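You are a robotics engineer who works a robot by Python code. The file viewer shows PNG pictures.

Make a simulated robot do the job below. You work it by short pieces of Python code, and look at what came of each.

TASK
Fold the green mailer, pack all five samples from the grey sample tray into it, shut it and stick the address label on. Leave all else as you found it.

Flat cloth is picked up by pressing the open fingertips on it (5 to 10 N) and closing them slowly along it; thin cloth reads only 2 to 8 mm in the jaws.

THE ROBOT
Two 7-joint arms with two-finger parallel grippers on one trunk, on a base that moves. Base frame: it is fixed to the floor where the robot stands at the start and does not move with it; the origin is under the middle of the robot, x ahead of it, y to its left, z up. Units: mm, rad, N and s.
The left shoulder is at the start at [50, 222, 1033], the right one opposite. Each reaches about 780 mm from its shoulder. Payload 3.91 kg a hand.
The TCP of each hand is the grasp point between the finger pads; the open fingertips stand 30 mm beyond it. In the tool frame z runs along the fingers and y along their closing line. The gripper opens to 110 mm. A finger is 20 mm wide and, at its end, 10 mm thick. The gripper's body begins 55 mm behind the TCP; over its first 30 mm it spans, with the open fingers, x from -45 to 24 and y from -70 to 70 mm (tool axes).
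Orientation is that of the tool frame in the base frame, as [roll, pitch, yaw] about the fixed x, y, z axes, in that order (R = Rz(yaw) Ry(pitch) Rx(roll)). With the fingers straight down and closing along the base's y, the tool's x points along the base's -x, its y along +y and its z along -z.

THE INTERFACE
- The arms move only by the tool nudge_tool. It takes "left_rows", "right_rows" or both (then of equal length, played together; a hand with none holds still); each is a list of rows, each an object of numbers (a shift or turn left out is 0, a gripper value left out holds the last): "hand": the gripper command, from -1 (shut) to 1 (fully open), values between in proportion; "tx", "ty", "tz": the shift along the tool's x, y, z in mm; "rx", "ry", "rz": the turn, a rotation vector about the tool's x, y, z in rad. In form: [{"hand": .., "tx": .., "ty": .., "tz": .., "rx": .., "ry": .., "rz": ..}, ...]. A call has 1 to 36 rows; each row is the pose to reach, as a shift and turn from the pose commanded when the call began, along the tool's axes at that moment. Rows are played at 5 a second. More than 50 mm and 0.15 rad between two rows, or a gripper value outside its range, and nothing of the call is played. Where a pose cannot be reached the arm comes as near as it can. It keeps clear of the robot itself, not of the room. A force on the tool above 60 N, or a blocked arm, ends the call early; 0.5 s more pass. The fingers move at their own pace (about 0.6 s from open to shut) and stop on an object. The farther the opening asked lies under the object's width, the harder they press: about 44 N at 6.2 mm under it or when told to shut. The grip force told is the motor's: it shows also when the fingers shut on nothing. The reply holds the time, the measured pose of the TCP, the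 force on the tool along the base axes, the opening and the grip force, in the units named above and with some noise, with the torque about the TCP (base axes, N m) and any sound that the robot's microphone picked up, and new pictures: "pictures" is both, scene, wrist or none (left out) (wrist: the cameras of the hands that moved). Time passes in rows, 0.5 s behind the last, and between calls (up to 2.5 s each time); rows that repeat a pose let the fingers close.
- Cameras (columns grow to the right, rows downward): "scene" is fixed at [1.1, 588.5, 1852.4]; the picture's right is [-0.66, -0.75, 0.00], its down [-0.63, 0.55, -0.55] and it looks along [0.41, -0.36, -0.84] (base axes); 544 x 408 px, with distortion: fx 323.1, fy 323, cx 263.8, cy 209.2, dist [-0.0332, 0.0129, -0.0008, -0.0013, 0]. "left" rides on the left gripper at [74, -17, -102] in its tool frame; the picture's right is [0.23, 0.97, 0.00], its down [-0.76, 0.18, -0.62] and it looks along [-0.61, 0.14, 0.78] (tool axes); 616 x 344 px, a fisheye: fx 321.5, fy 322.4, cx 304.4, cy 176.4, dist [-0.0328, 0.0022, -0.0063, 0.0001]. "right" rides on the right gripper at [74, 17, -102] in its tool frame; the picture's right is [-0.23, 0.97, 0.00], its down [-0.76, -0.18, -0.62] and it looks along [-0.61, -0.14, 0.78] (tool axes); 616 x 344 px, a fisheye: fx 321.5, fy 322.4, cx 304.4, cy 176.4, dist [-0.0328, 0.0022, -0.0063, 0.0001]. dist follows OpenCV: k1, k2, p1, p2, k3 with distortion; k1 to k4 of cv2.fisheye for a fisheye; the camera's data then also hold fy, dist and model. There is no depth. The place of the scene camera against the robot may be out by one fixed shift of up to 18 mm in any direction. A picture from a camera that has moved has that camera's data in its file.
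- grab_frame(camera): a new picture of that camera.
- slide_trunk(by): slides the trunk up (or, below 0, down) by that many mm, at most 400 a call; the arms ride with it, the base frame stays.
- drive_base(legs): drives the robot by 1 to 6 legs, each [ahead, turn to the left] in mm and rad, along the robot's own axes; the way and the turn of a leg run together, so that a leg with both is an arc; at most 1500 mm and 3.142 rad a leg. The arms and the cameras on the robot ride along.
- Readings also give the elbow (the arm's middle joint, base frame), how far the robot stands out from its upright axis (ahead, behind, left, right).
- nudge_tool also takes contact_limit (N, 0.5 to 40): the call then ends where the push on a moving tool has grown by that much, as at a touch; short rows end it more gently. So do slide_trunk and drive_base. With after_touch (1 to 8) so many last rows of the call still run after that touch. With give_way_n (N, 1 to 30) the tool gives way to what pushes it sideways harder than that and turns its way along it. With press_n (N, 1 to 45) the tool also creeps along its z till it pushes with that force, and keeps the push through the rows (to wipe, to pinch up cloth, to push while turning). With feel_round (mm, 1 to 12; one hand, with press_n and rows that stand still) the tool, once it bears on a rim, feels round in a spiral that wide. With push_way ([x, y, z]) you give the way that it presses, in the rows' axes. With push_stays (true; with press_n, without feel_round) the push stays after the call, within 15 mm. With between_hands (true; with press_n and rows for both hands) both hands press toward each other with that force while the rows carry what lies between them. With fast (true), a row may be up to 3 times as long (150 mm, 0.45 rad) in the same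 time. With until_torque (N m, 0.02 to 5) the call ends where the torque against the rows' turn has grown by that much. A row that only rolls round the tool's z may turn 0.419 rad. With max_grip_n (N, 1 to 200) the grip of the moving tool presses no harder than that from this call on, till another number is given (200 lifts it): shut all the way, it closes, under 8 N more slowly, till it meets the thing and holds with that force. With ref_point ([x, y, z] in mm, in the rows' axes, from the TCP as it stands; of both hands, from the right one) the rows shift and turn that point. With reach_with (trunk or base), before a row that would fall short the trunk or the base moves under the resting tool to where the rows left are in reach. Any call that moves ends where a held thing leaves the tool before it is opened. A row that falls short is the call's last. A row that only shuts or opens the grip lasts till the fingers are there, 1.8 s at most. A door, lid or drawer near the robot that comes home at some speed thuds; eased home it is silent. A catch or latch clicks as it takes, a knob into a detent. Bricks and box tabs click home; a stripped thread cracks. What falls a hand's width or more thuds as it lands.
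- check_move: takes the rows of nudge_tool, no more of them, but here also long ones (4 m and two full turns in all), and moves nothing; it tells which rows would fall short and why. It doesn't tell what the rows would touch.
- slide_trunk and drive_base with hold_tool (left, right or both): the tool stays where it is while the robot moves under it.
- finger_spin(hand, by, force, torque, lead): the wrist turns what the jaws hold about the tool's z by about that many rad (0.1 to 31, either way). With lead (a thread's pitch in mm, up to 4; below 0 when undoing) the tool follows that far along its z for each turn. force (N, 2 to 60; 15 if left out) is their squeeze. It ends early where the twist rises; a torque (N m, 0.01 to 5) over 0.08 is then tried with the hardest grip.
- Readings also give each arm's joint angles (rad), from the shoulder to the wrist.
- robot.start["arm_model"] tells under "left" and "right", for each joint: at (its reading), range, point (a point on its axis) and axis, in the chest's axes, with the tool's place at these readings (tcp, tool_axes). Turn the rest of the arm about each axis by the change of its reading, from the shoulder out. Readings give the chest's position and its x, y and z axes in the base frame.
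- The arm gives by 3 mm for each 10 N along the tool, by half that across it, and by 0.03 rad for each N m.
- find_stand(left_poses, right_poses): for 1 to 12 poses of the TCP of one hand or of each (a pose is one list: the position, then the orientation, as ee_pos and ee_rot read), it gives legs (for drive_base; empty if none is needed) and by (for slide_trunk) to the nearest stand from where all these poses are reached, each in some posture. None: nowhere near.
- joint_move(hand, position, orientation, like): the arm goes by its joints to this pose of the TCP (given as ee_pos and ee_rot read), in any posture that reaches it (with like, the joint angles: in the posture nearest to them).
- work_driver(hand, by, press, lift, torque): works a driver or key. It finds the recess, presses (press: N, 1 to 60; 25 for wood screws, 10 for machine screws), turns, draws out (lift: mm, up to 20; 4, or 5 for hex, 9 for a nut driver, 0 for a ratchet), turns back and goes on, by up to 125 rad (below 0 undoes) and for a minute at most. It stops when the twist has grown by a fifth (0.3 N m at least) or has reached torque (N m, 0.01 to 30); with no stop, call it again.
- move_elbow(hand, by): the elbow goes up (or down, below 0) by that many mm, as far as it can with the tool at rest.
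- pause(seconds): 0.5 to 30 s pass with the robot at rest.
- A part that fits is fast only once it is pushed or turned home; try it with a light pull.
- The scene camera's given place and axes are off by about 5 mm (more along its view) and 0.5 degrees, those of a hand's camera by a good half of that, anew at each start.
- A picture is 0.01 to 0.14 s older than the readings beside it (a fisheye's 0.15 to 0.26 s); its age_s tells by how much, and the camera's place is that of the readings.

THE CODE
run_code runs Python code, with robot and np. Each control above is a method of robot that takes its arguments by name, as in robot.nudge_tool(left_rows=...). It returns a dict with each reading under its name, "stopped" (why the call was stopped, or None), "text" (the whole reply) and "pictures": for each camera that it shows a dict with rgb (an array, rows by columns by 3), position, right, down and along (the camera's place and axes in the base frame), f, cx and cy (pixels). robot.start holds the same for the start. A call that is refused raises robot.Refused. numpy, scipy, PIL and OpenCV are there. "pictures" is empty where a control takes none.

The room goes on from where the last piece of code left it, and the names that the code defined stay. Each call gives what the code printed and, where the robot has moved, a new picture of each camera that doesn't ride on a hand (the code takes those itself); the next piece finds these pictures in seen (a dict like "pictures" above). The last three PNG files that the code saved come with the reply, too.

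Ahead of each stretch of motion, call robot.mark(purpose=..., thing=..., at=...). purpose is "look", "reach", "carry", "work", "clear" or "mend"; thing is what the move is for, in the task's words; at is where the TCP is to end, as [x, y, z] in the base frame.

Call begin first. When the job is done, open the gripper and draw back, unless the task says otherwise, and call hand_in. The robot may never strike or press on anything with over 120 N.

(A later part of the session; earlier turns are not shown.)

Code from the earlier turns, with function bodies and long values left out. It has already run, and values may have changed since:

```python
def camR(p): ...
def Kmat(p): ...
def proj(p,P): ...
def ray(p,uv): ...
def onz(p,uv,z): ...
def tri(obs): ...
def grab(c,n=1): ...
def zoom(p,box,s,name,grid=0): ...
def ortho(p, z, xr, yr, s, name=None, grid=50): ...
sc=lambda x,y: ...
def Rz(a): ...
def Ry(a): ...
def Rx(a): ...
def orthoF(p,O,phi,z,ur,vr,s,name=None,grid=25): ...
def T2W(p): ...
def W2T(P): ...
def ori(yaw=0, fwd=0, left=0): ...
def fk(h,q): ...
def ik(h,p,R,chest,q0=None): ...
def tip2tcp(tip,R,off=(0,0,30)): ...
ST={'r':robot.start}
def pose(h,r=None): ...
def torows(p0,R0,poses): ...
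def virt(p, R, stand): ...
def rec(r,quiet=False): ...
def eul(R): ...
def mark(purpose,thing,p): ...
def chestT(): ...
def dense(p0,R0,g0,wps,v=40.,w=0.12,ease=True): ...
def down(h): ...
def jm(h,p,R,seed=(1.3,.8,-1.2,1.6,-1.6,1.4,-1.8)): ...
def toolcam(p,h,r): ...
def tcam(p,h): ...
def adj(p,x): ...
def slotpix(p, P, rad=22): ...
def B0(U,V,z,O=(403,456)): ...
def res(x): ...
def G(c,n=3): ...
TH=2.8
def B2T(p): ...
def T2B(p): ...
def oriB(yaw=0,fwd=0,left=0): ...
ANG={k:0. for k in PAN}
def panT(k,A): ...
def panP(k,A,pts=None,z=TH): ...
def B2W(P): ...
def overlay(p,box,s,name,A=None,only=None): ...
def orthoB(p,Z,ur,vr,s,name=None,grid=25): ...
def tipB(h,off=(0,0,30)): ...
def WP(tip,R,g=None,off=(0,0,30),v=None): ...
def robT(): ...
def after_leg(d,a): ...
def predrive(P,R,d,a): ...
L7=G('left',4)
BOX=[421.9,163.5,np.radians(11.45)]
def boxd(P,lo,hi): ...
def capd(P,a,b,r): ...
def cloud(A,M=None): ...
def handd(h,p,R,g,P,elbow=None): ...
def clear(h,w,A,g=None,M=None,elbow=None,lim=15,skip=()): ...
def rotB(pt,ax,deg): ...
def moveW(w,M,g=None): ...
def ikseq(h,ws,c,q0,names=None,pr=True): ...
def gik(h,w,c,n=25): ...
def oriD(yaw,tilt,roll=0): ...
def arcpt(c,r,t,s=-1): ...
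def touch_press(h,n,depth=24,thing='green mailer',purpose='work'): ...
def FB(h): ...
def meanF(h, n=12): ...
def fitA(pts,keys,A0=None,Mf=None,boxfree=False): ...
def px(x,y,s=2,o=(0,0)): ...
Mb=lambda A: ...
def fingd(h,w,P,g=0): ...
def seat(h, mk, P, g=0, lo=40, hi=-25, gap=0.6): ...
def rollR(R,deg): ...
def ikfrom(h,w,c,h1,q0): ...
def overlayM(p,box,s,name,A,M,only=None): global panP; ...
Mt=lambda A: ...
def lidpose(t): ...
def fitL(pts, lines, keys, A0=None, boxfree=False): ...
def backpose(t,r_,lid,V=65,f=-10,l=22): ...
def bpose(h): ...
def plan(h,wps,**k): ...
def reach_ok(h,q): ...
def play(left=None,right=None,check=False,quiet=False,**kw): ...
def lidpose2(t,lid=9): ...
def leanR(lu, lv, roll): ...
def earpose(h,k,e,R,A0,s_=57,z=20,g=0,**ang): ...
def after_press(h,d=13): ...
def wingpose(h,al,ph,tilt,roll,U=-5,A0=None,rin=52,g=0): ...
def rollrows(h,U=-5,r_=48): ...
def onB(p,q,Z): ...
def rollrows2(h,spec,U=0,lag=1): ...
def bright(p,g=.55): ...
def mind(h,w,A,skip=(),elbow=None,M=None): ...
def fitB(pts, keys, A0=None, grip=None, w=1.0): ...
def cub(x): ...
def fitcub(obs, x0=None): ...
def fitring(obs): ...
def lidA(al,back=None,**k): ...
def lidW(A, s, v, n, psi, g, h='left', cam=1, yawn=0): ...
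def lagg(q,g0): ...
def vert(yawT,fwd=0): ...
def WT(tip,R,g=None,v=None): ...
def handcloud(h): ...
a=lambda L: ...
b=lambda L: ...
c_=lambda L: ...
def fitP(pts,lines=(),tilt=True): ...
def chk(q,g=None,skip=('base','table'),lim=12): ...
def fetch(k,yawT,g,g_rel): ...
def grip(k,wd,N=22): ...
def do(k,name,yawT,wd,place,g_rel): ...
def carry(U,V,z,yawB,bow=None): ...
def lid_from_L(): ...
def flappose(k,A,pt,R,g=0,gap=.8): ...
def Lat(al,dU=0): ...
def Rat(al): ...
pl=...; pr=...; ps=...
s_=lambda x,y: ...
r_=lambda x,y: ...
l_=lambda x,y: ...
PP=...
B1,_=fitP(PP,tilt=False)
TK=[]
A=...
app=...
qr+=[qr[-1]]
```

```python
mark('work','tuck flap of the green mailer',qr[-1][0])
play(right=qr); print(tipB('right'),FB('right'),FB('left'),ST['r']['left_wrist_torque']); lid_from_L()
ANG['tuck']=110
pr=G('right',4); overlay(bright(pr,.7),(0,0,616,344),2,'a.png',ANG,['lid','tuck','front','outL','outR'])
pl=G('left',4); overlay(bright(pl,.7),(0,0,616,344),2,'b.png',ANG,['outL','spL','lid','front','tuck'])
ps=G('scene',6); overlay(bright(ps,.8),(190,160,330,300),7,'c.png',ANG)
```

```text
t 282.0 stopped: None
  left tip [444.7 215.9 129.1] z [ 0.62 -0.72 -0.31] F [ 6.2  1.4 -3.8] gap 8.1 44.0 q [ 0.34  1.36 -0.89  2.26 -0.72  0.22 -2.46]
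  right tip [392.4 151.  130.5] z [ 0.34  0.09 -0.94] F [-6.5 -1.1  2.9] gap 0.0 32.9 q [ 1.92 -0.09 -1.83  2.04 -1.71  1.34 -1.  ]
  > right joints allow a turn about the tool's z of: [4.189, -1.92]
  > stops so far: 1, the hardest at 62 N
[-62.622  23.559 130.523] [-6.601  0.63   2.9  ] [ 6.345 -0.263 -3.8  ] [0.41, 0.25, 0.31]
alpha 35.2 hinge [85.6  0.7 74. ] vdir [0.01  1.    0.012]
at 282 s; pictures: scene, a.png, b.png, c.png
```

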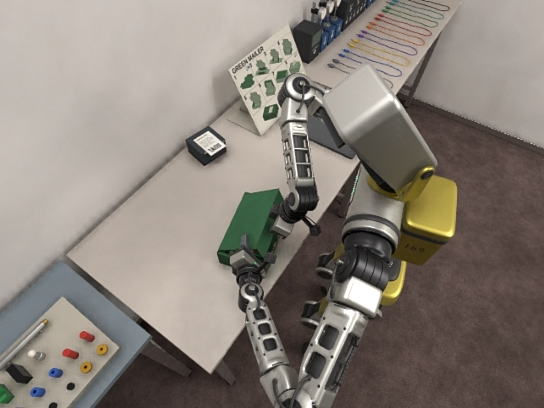

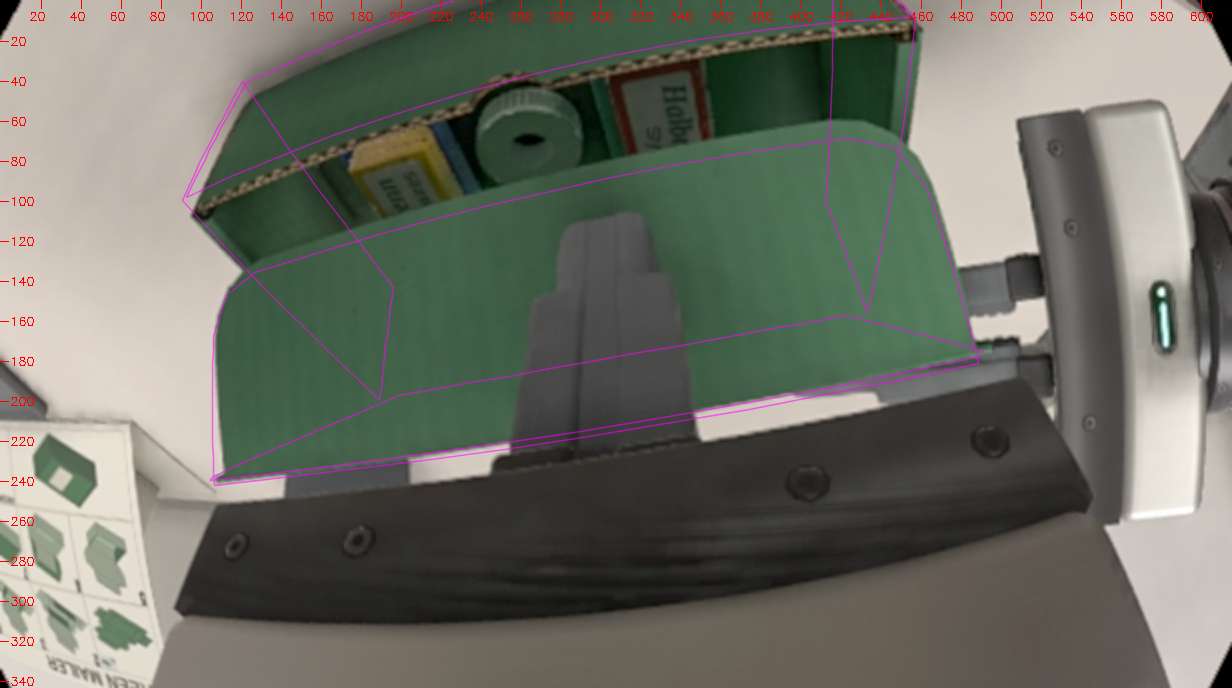

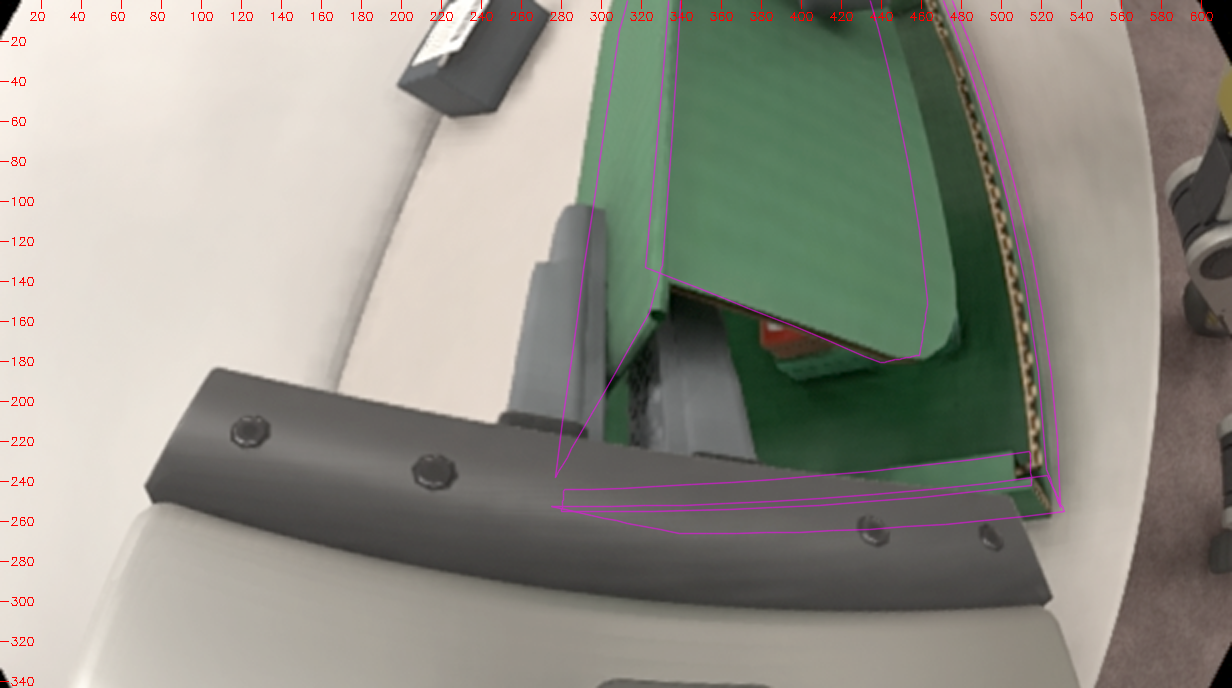

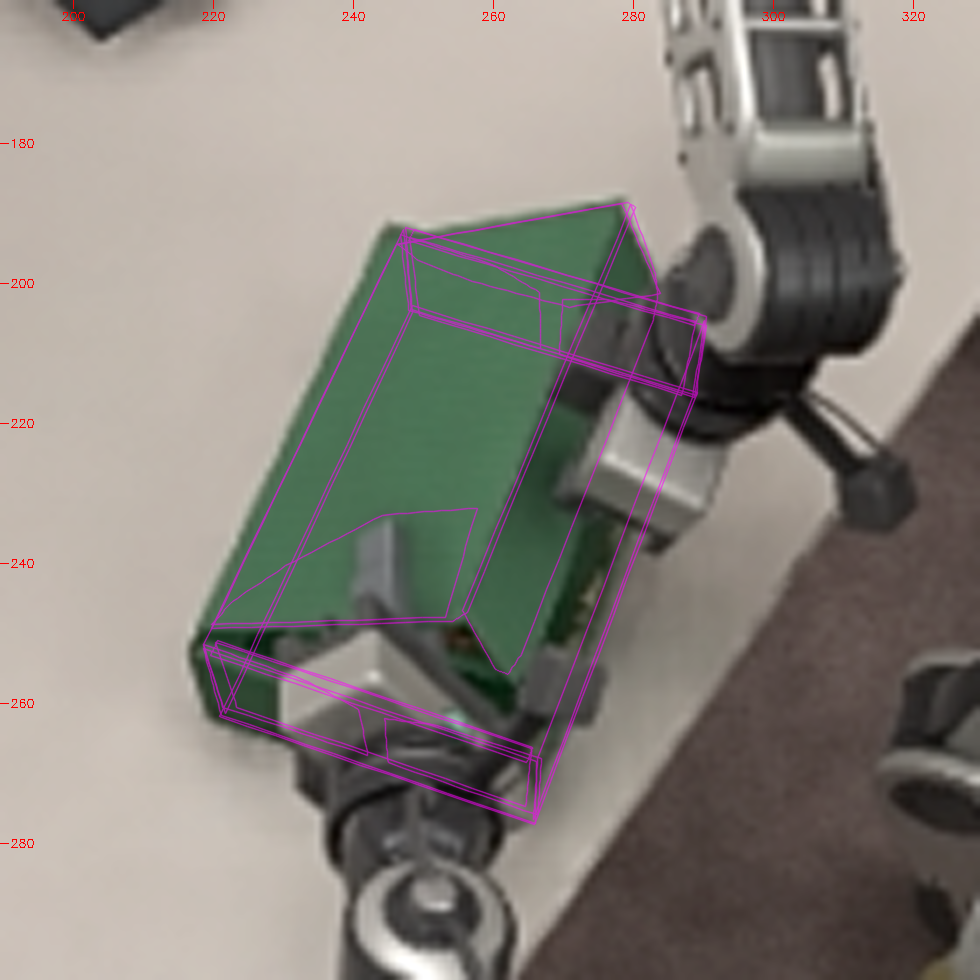

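```python
zoom(bright(pr,.6),(85,0,505,250),3,'a.png',10); zoom(bright(pl,.6),(310,100,540,270),5,'b.png',10); zoom(bright(ps,.7),(210,180,305,275),10,'c.png',5)
```

```text
at 282 s; pictures: a.png, b.png, c.png
```

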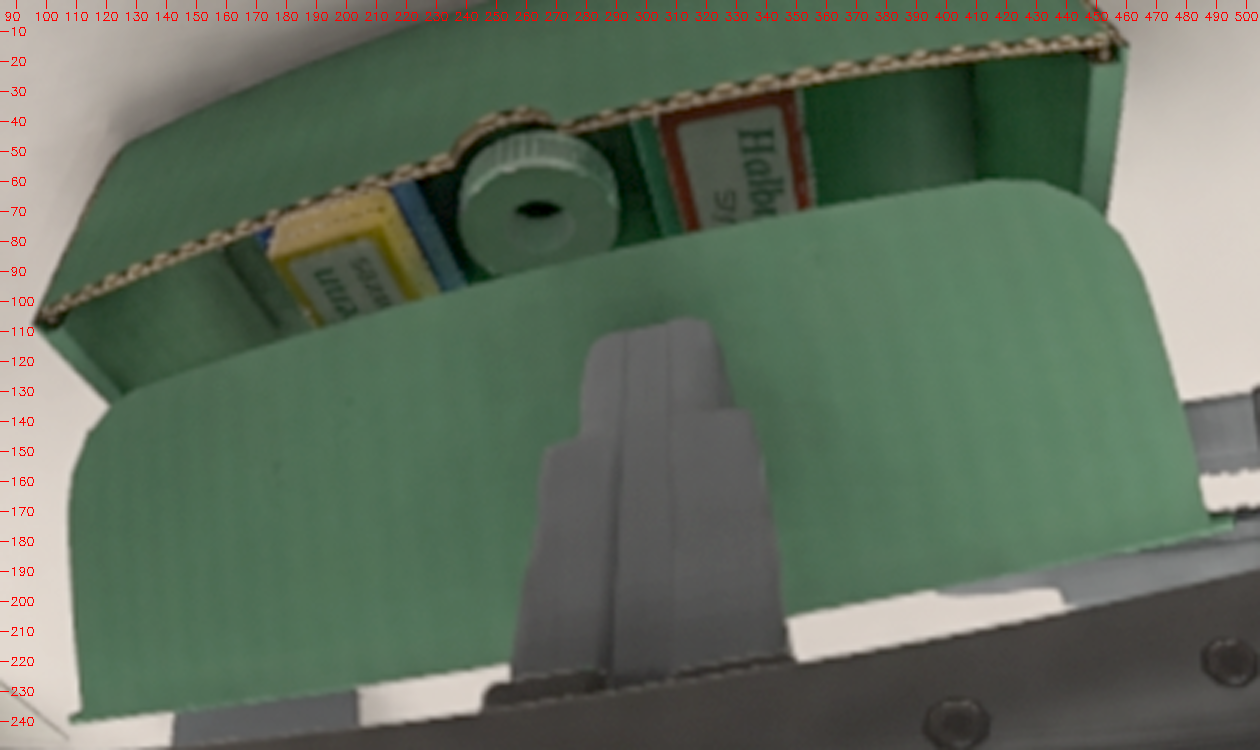

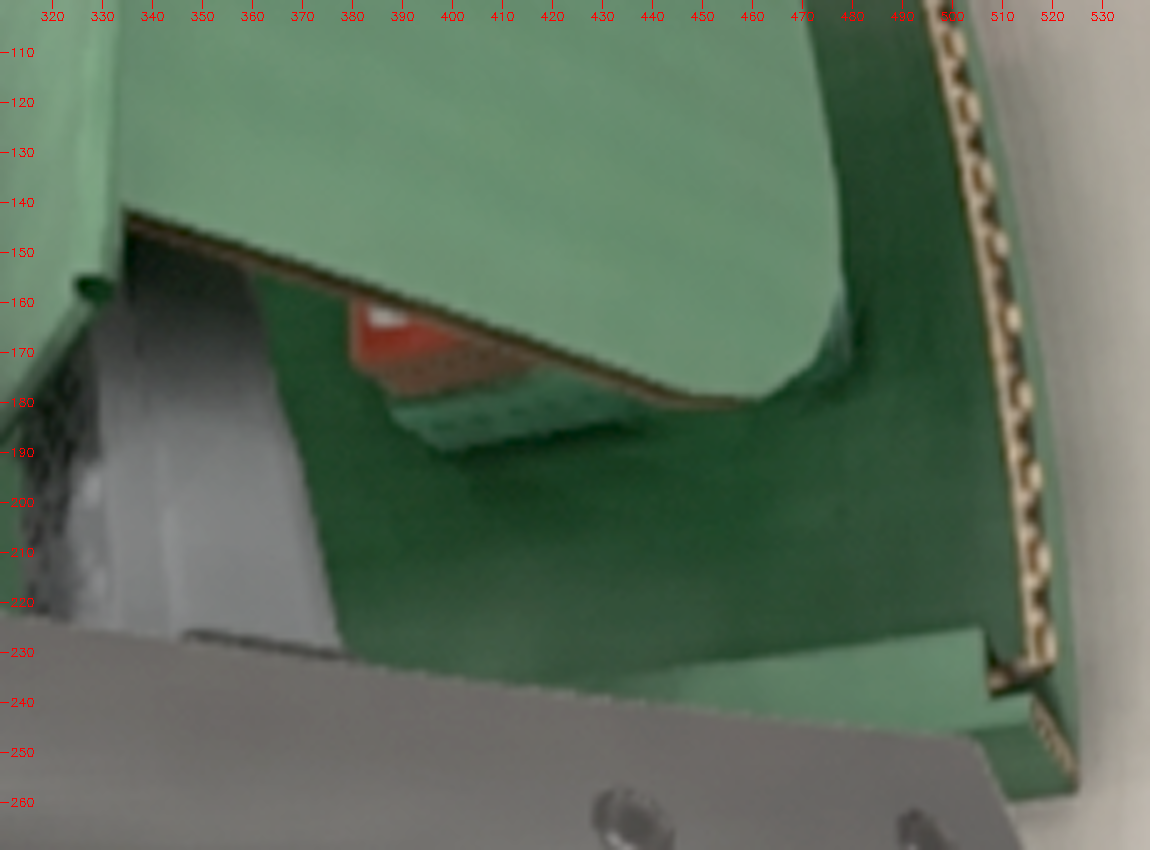

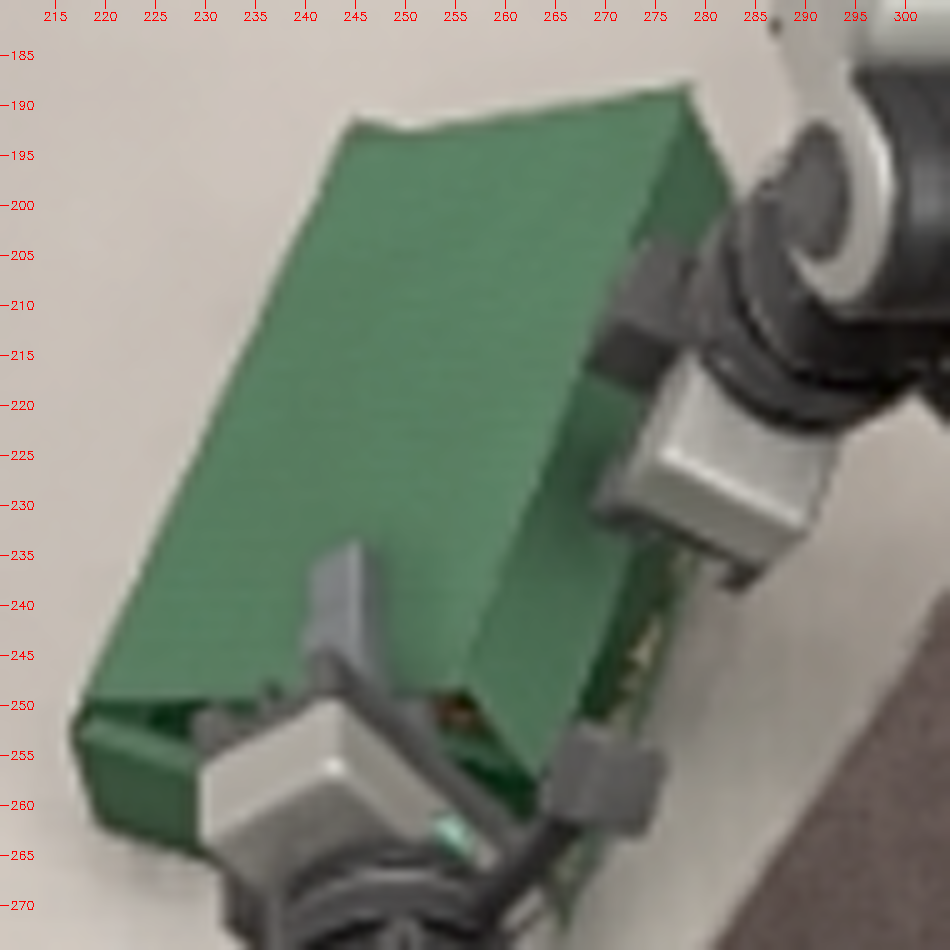

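```python
r_=lambda x,y:px(x,y,3,(85,0)); l_=lambda x,y:px(x,y,5,(310,100))
PP=[(pr,(-79,-126.2,1),r_(122,148)),(pr,(-79,-126.2,75),r_(33,325)),(pr,(-79,126.2,75),r_(1128,45)),(pl,(-79,126.2,1),l_(1080,790)),(pl,(-79,126.2,75),l_(1035,700)),(ps,(79,126.2,1),s_(100,822)),(ps,(79,-126.2,75),s_(352,120))]
fitP(PP); B1,_=fitP(PP,tilt=False); BOX[:]=B1
TP=[(pr,'tuck',(306,-109),r_(80,715)),(pr,'tuck',(306,109),r_(1208,522)),(pr,'tuck',(372,-91),r_(130,392)),(pr,'tuck',(372,91),r_(990,180)),(pl,'tuck',(306,109),l_(125,212)),(pl,'tuck',(354,109),l_(672,402)),(pl,'tuck',(372,91),l_(840,290)),(ps,'lid',(304,-111),s_(690,85)),(ps,'lid',(306,109),s_(465,685))]
A,_=fitL(TP,[],['back','lid','tuck']); ANG.update(A); print('alpha',180-ANG['back']-ANG['lid']); lid_from_L()
for nm,o1,o2 in (('crease',r_(1208,522),l_(125,212)),('tip',r_(990,180),l_(840,290)),('wall',r_(1128,45),l_(1035,700))):
    X,e=tri([(pr,o1),(pl,o2)]); print(nm,T2B(W2T(X)).round(1),e)
print(panP('tuck',ANG,[(306,0),(372,0)],0).round(1),panP('lid',ANG,[(152,0)],TH/2).round(1))
```

```text
box [465.6 147.   16.4] tilt -0.2 res [-1.8  0.2 -0.6  1.4 -1.9 -1.6  0.6  0.6 -1.1  1.9 -0.2  1.  -0.  -0.4]
box [465.2 147.   16.3] tilt 0.0 res [-2.2  0.3 -0.9  1.9 -1.3 -1.2  1.   0.6 -1.1  1.9 -0.2  1.  -0.  -0.3]
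{'back': 87.7, 'lid': 57.9, 'tuck': 104.4} box [465.2 147.   16.3] res [ 2.1 -1.2 -2.9 -2.   1.2  1.9  4.3  0.2  0.3 -0.4  5.3  2.5 -5.9 -6.3 -0.7  1.  -0.2 -0.5]
alpha 34.38294848911349
alpha 35.2 hinge [78.9 -2.3 74. ] vdir [0.036 0.999 0.012]
crease [-45.3 109.9 162.6] [array([ 0.1, -0.5]), array([-0.9, -0.5])]
tip [-66.6  90.8  95.2] [array([ 1.8, -3.5]), array([-4.4, -3. ])]
wall [-79.8 125.8  77.4] [array([ 0. , -0.1]), array([-0.1, -0.1])]
[[-46.5   0.  161.8]
 [-69.1   0.   99.8]] [[81.9  0.  74.3]]
at 282 s; pictures: none, as the robot has not moved
```

```python
HG=np.array([81.,0,75.]); wL=bpose('left')+(0,); wR=bpose('right')+(0,)
print(T2B(wL[0]+wL[1]@[0,0,30]),tipB('left'),T2B(wR[0]+wR[1]@[0,0,30]),tipB('right'))
cpo=np.array([-10.,0,30]); cp=T2B(wR[0]+wR[1]@cpo); ql=[]; qr=[]
for d in (1.2,3.5,6,8.5,11,13,14.2):
    M=rotB(HG,(0,-1,0),d); ql.append(moveW(wL,M))
    R=moveW(wR,rotB(HG,(0,-1,0),d*.25))[1]; qr.append(WP(M[0]@cp+M[1],R,0,off=cpo))
A=lidA(20.3,tuck=104); print(clear('right',qr[-1],A,lim=12),'|',clear('left',ql[-1],A,lim=12,skip=[('dustL','f'),('lid','f')]))
if reach_ok('left',ql) and reach_ok('right',qr):
    mark('work','lid of the green mailer',qr[-1][0])
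    play(left=ql,right=qr,contact_limit=12); print(tipB('right'),FB('right'),FB('left')); lid_from_L()
    ANG.update(A)
    pr=G('right',4); overlay(bright(pr,.7),(0,0,616,344),2,'a.png',ANG,['lid','tuck','front'])
    pl=G('left',4); overlay(bright(pl,.7),(0,0,616,344),2,'b.png',ANG,['outL','spL','lid','front','tuck'])
```

```text
[ -0.242  71.913 129.072] [ -0.242  71.913 129.072] [-64.526  22.623 130.12 ] [-68.716  24.288 130.523]
f+/tuck:1 f-/tuck:1 | 
t 284.0 stopped: None
  left tip [434.3 211.4 108.1] z [ 0.68 -0.71 -0.2 ] F [ 4.8  1.6 -0.5] gap 8.2 44.5 q [-0.2   1.16 -0.44  2.22 -0.71  0.26 -2.91]
  right tip [383.5 147.7  94. ] z [ 0.4   0.11 -0.91] F [-4.2 -1.5  0.5] gap 0.0 32.5 q [ 1.87 -0.18 -1.93  2.07 -1.86  1.33 -0.86]
  > left joints allow a turn about the tool's z of: [0.524, -6.283]
  > right joints allow a turn about the tool's z of: [4.189, -2.094]
  > stops so far: 1, the hardest at 62 N
[-78.22   23.643  93.957] [-4.404 -0.23   0.5  ] [ 5.074  0.19  -0.5  ]
alpha 21.2 hinge [78.4 -4.1 74.2] vdir [0.035 0.999 0.016]
at 284 s; pictures: scene, a.png, b.png
```

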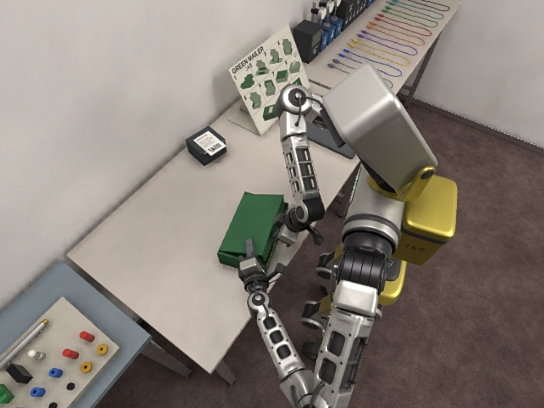

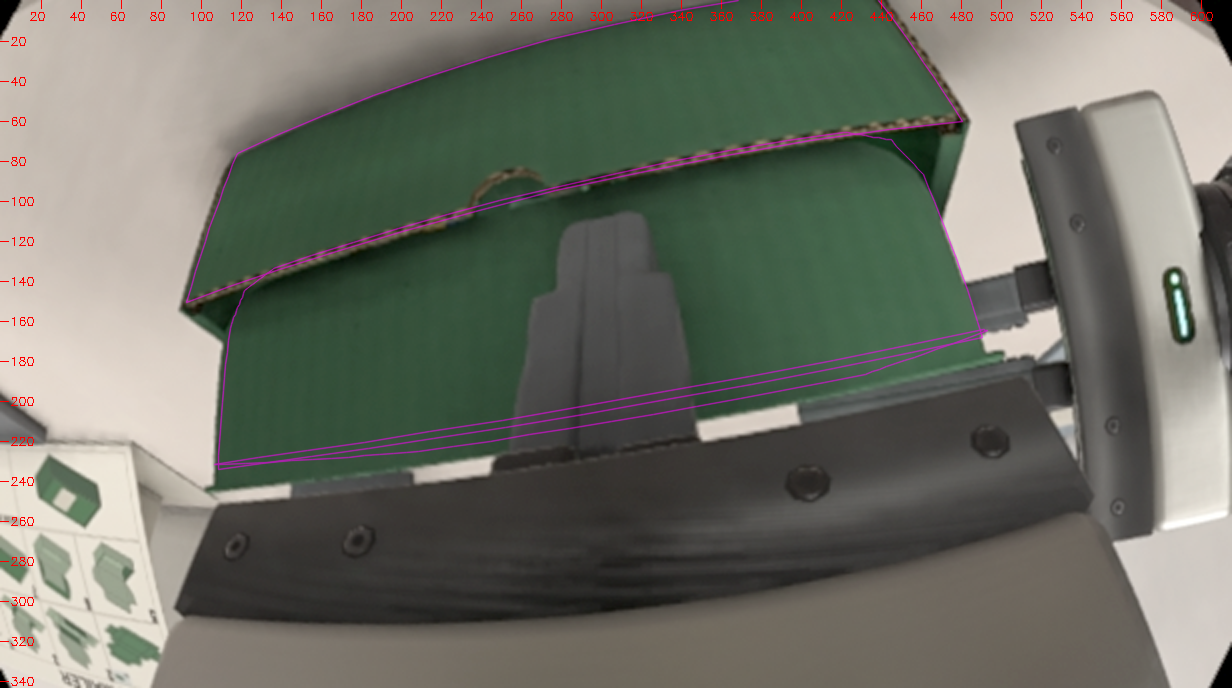

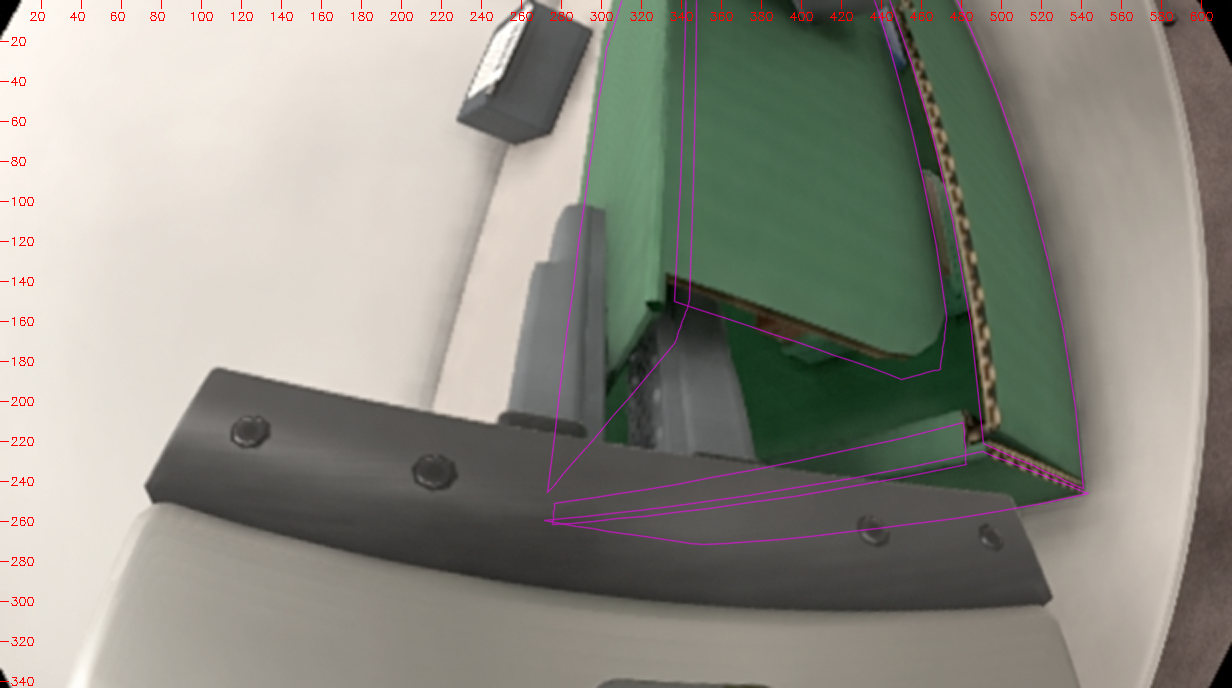

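```python
wL=bpose('left')+(0,); wR=bpose('right')+(0,); cp=T2B(wR[0]+wR[1]@cpo); ql=[]; qr=[]
for d in (1.2,2.4,3.2,3.2):
    M=rotB(HG,(0,-1,0),d); ql.append(moveW(wL,M)); qr.append(WP(M[0]@cp+M[1],wR[1],0,off=cpo))
c=T2B(qr[-1][0]+qr[-1][1]@[0,0,30]); print(c)
qr+=dense(qr[-1][0],qr[-1][1],0,[WP((c[0]-15,c[1],c[2]+8),leanR(23,0,0),0,v=9),WP((-97,20,118),leanR(17,0,0),0,v=20),WP((-80,14,141),leanR(9,0,0),0,v=24),WP((-50,6,138),leanR(2,0,0),0,v=24),WP((-40,4,126),leanR(0,0,0),0,v=12),WP((-39,4,120),leanR(0,0,0),0,v=6)],v=25,w=.12)
A=lidA(19,tuck=96); print(len(qr),[clear('right',w,A,lim=7) for w in qr])
if reach_ok('left',ql) and reach_ok('right',qr):
    mark('work','lid of the green mailer',qr[-1][0])
    play(left=ql,right=qr); print(tipB('right'),FB('right'),FB('left')); lid_from_L()
    ANG.update(A)
    pr=G('right',4); overlay(bright(pr,.7),(0,0,616,344),2,'a.png',ANG,['lid','tuck','front'])
    pl=G('left',4); overlay(bright(pl,.7),(0,0,616,344),2,'b.png',ANG,['outL','spL','lid','front','tuck'])
```

```text
[-75.609  22.623  86.135]
14 ['f+/tuck:-1 f-/tuck:-1', 'f+/tuck:-2 f-/tuck:-2', 'f+/tuck:-1 f-/tuck:-1', 'f+/tuck:-1 f-/tuck:-1', 'f+/tuck:2 f-/tuck:2', '', '', '', '', '', '', '', 'f+/lid:4 f-/lid:4', 'f+/lid:1 f-/lid:1']
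t 287.1 stopped: None
  left tip [432.2 208.8 104.1] z [ 0.68 -0.71 -0.17] F [1.3 1.6 2.9] gap 8.2 44.1 q [-0.3   1.06 -0.33  2.2  -0.83  0.35 -2.9 ]
  right tip [426.4 140.  119.4] z [-0.01 -0.   -1.  ] F [-0.6 -0.3 -0.6] gap 0.0 32.4 q [ 1.76  0.09 -1.78  1.81 -1.43  1.34 -1.5 ]
  > left joints allow a turn about the tool's z of: [0.349, -6.283]
  > right joints allow a turn about the tool's z of: [5.061, -1.396]
  > stops so far: 1, the hardest at 62 N
[-39.186   4.211 119.401] [-0.633 -0.097 -0.6  ] [1.729 1.196 2.9  ]
alpha 17.8 hinge [76.6 -7.2 75.8] vdir [0.045 0.999 0.016]
at 287 s; pictures: scene, a.png, b.png
```

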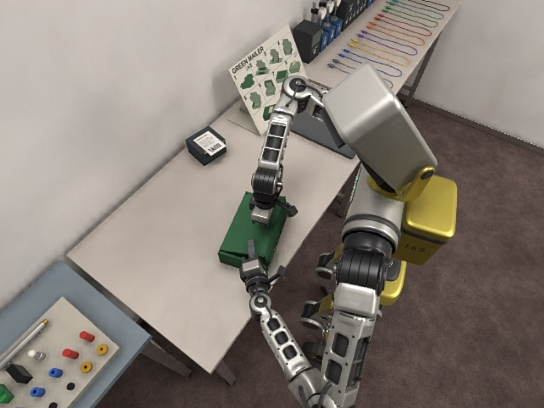

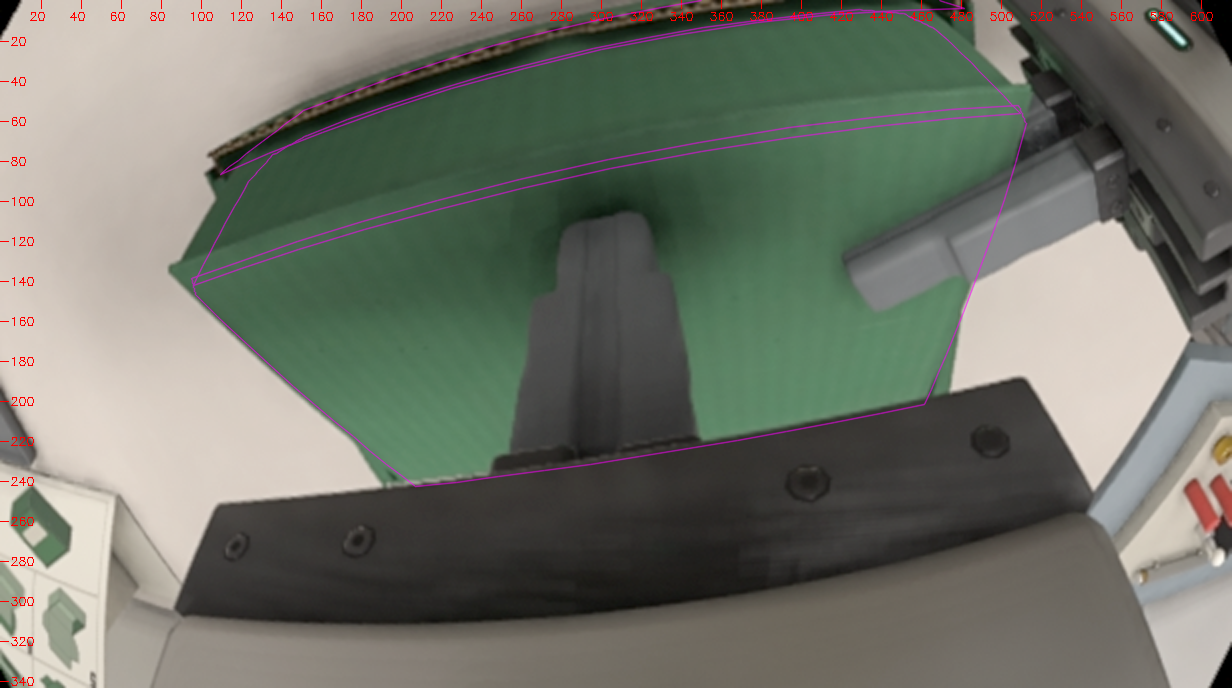

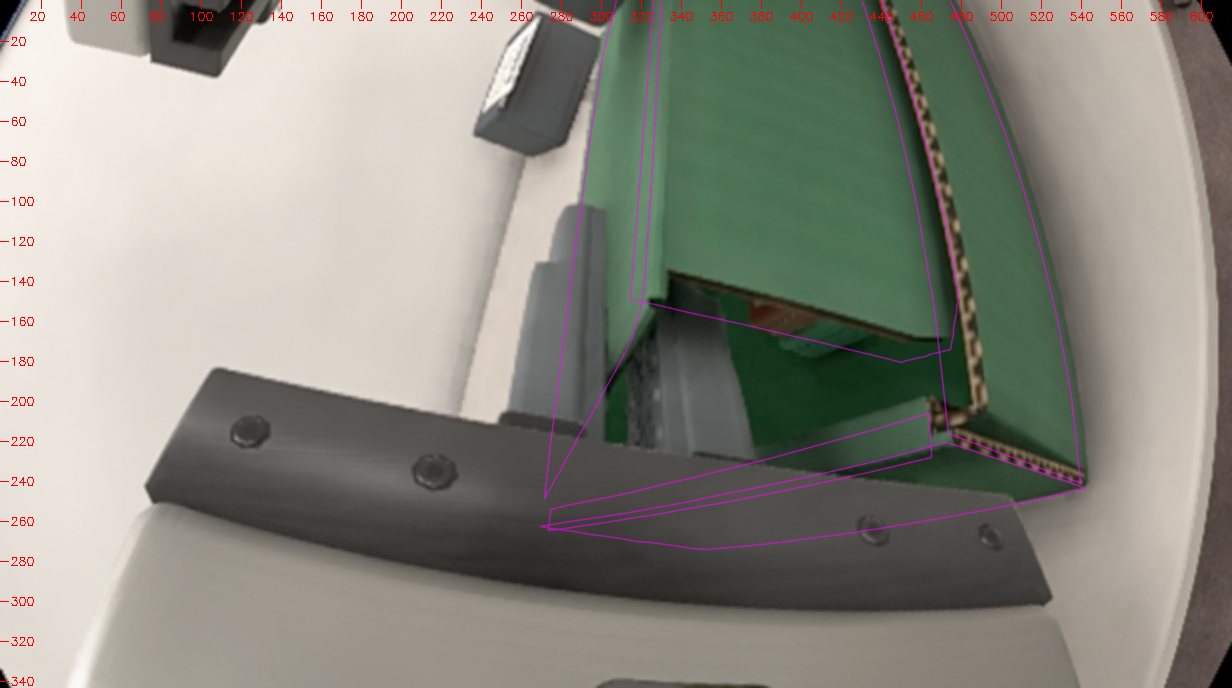

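```python
pL,RL=bpose('left'); nd=RL[:,1]*(-1 if RL[2,1]>0 else 1)   # toward the lower finger
print(nd,pose('left')[0]-pL)
pm=pose('left')[0]
ql=[(pm,RL,14),(pm+nd*.5,RL,21)]+[(pm+nd*.5-RL[:,2]*d+RL[:,0]*min(d*.06,3),RL,21) for d in (5,14,24,34,44,54,65,77)]
A=lidA(18,tuck=94); print([clear('left',w,A,lim=8,skip=[('dustL','f'),('lid','f')]) for w in ql]); print(T2B(ql[-1][0]+RL@[0,0,30]))
if reach_ok('left',ql):
    mark('clear','lid of the green mailer',ql[-1][0])
    play(left=ql,contact_limit=16); print(tipB('left'),FB('right'),FB('left'))
    ANG.update(lidA(18,tuck=94,dustL=88))
    pl=G('left',4); overlay(bright(pl,.7),(0,0,616,344),2,'b.png',ANG,['outL','spL','lid','front','tuck','dustL'])
    pr=G('right',4); overlay(bright(pr,.7),(0,0,616,344),2,'a.png',ANG,['lid','tuck','front'])
```

```text
[-0.302 -0.057 -0.952] [-0.272 -3.294  1.591]
['', '', '', '', '', '', '', '', '', '']
[-52.275 134.183 117.791]
t 291.3 stopped: None
  left tip [378.7 258.5 118. ] z [ 0.68 -0.72 -0.16] F [ 0.2 -0.  -0.8] gap 20.8 0.1 q [-0.74  0.83  0.26  2.23 -0.93  0.74 -2.84]
  right tip [426.5 140.1 119.2] z [-0.01 -0.   -1.  ] F [0.6 0.9 1.9] gap 0.0 32.9 q [ 1.75  0.09 -1.78  1.81 -1.43  1.34 -1.5 ]
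  > left joints allow a turn about the tool's z of: [0.349, -6.283]
  > stops so far: 1, the hardest at 62 N
[-51.63  131.292 117.989] [0.846 0.666 1.9  ] [ 0.173 -0.1   -0.8  ]
at 291 s; pictures: scene, b.png, a.png
```

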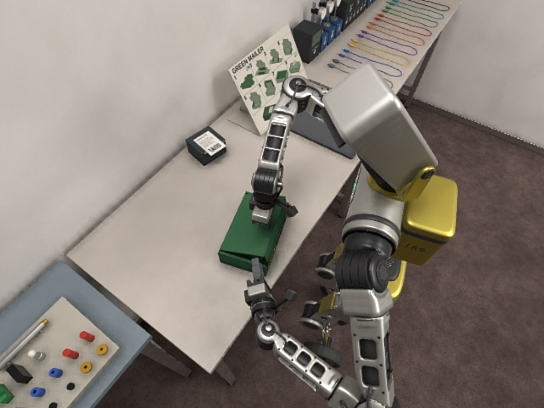

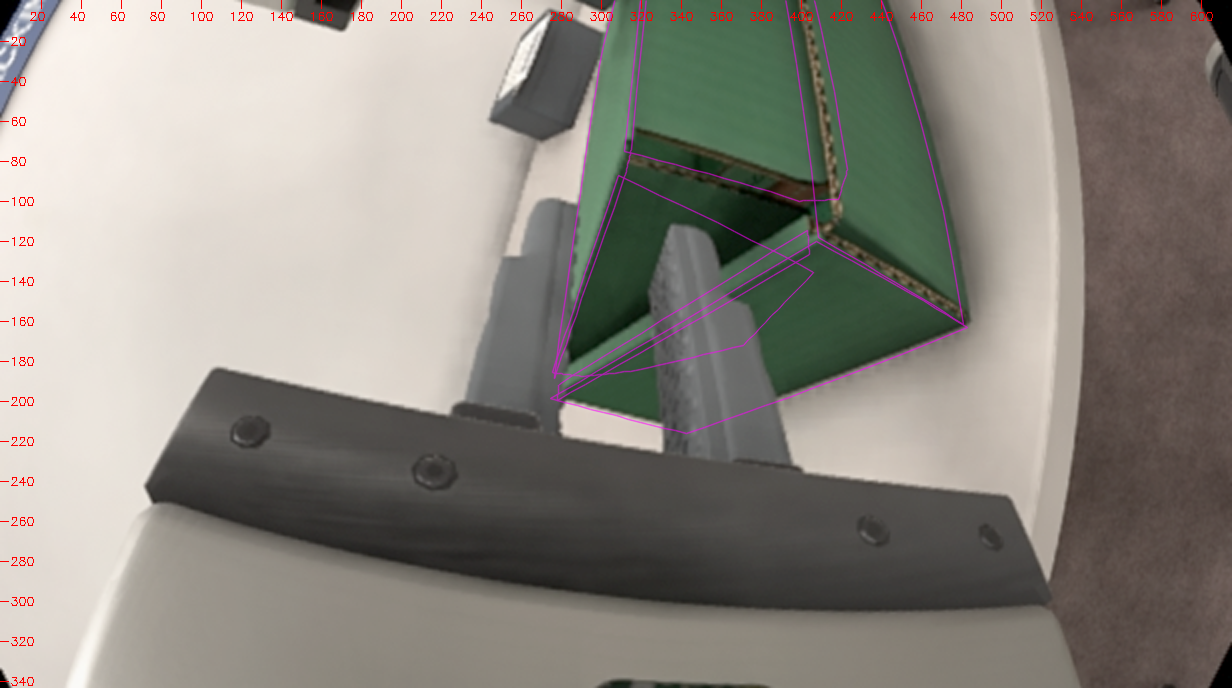

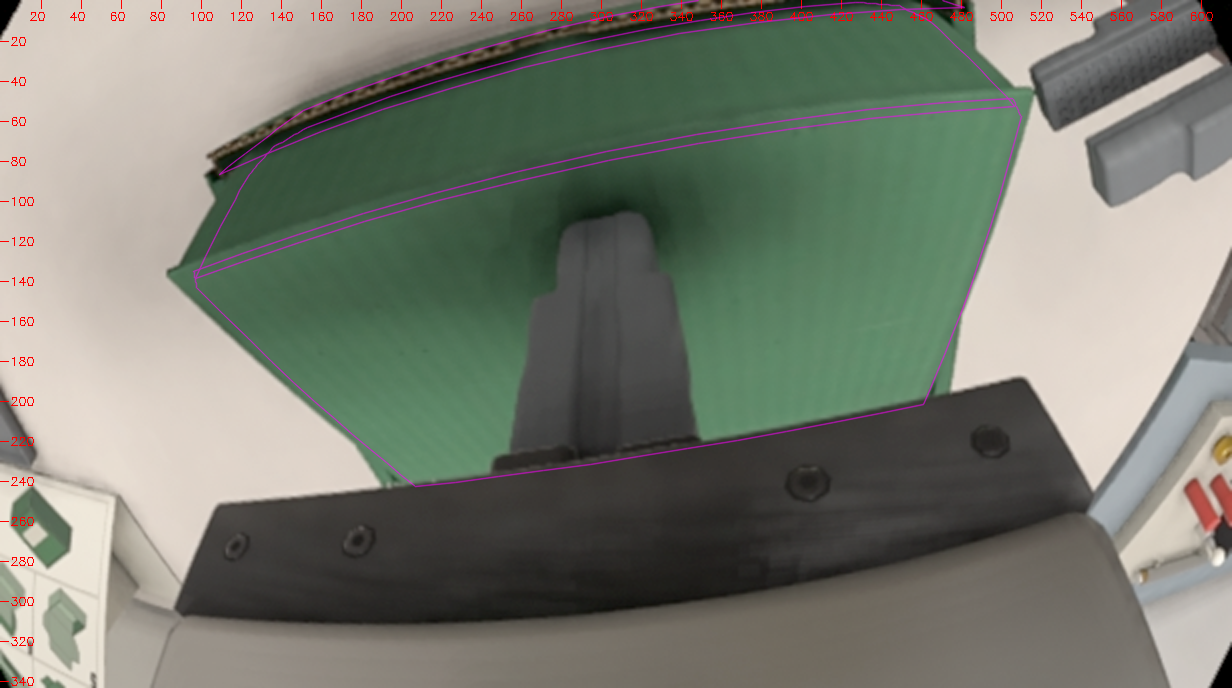

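```python
c=tipB('right'); cp=c+[-10,0,0]; HG=np.array([80.,0,75.]); R0_=leanR(0,0,0); qr=[]
for d in (1.5,3.5,5.5,7.5,9.5,11.5,13.5,15,16.5,17.8,19,20,21,22):
    M=rotB(HG,(0,-1,0),d); qr.append(WP(M[0]@cp+M[1]+[10,0,0],R0_,0))
print(T2B(qr[-1][0]+R0_@[0,0,30]))
mark('work','lid of the green mailer',qr[-3][0])
play(right=qr,contact_limit=12); print(tipB('right'),FB('right'))
ANG.update(lidA(0,back=89,tuck=88,dustL=92,dustR=88))
pl=G('left',4); overlay(bright(pl,.7),(0,0,616,344),2,'b.png',ANG,['outL','spL','lid','front'])
pr=G('right',4); overlay(bright(pr,.7),(0,0,616,344),2,'a.png',ANG,['lid','front'])
```

```text
[-46.211   4.248  67.639]
t 294.3 stopped: None
  left tip [378.3 258.2 118.5] z [ 0.68 -0.72 -0.16] F [ 0.6 -0.2 -0.8] gap 20.8 0.0 q [-0.74  0.83  0.26  2.23 -0.93  0.73 -2.84]
  right tip [418.4 138.3  73.4] z [ 0.01  0.01 -1.  ] F [-1.1 -1.1 11.1] gap 0.0 32.1 q [ 1.68  0.06 -1.87  1.82 -1.54  1.26 -1.44]
  > right joints allow a turn about the tool's z of: [4.712, -1.571]
  > stops so far: 1, the hardest at 62 N
[-47.298   4.757  73.401] [-1.343 -0.726 11.1  ]
at 294 s; pictures: scene, b.png, a.png
```

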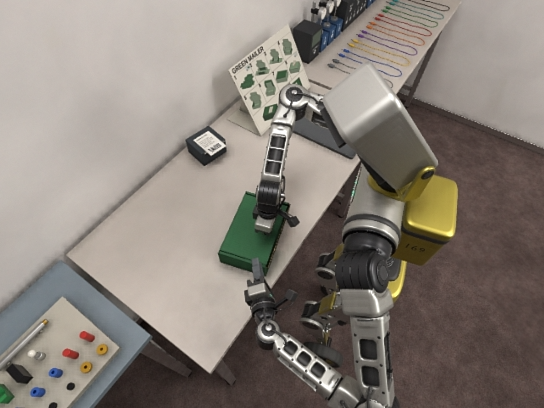

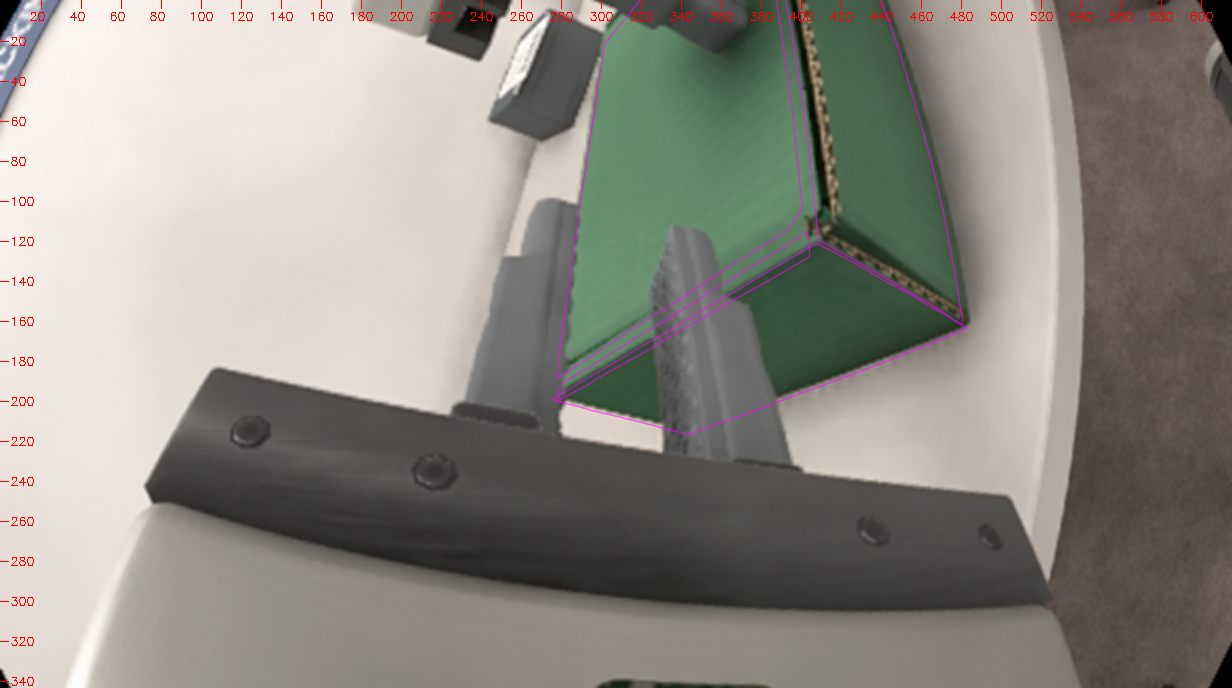

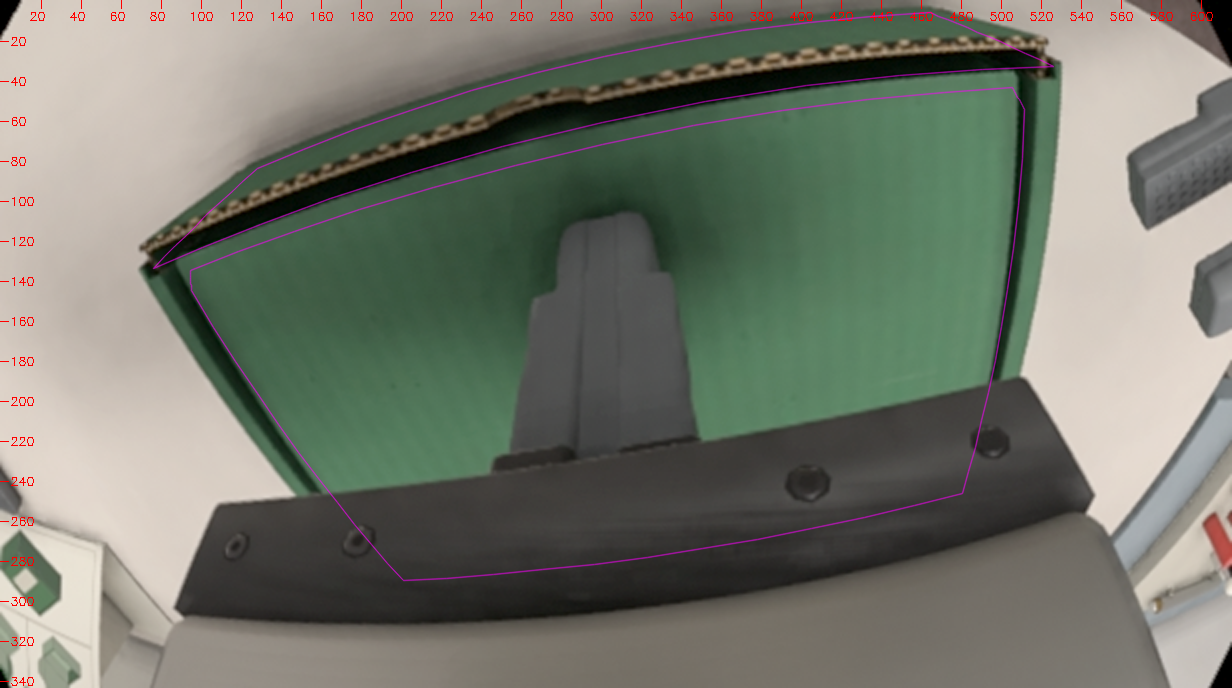

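```python
ps=G('scene',10); zoom(bright(ps,.8),(180,118,235,172),16,'a.png',5)
zoom(bright(L7,.8),(0,0,616,344),2,'b.png',50)
pl=G('left',6); zoom(bright(pl,.8),(230,0,320,80),10,'c.png',10)
```

```text
at 294 s; pictures: a.png, b.png, c.png
```

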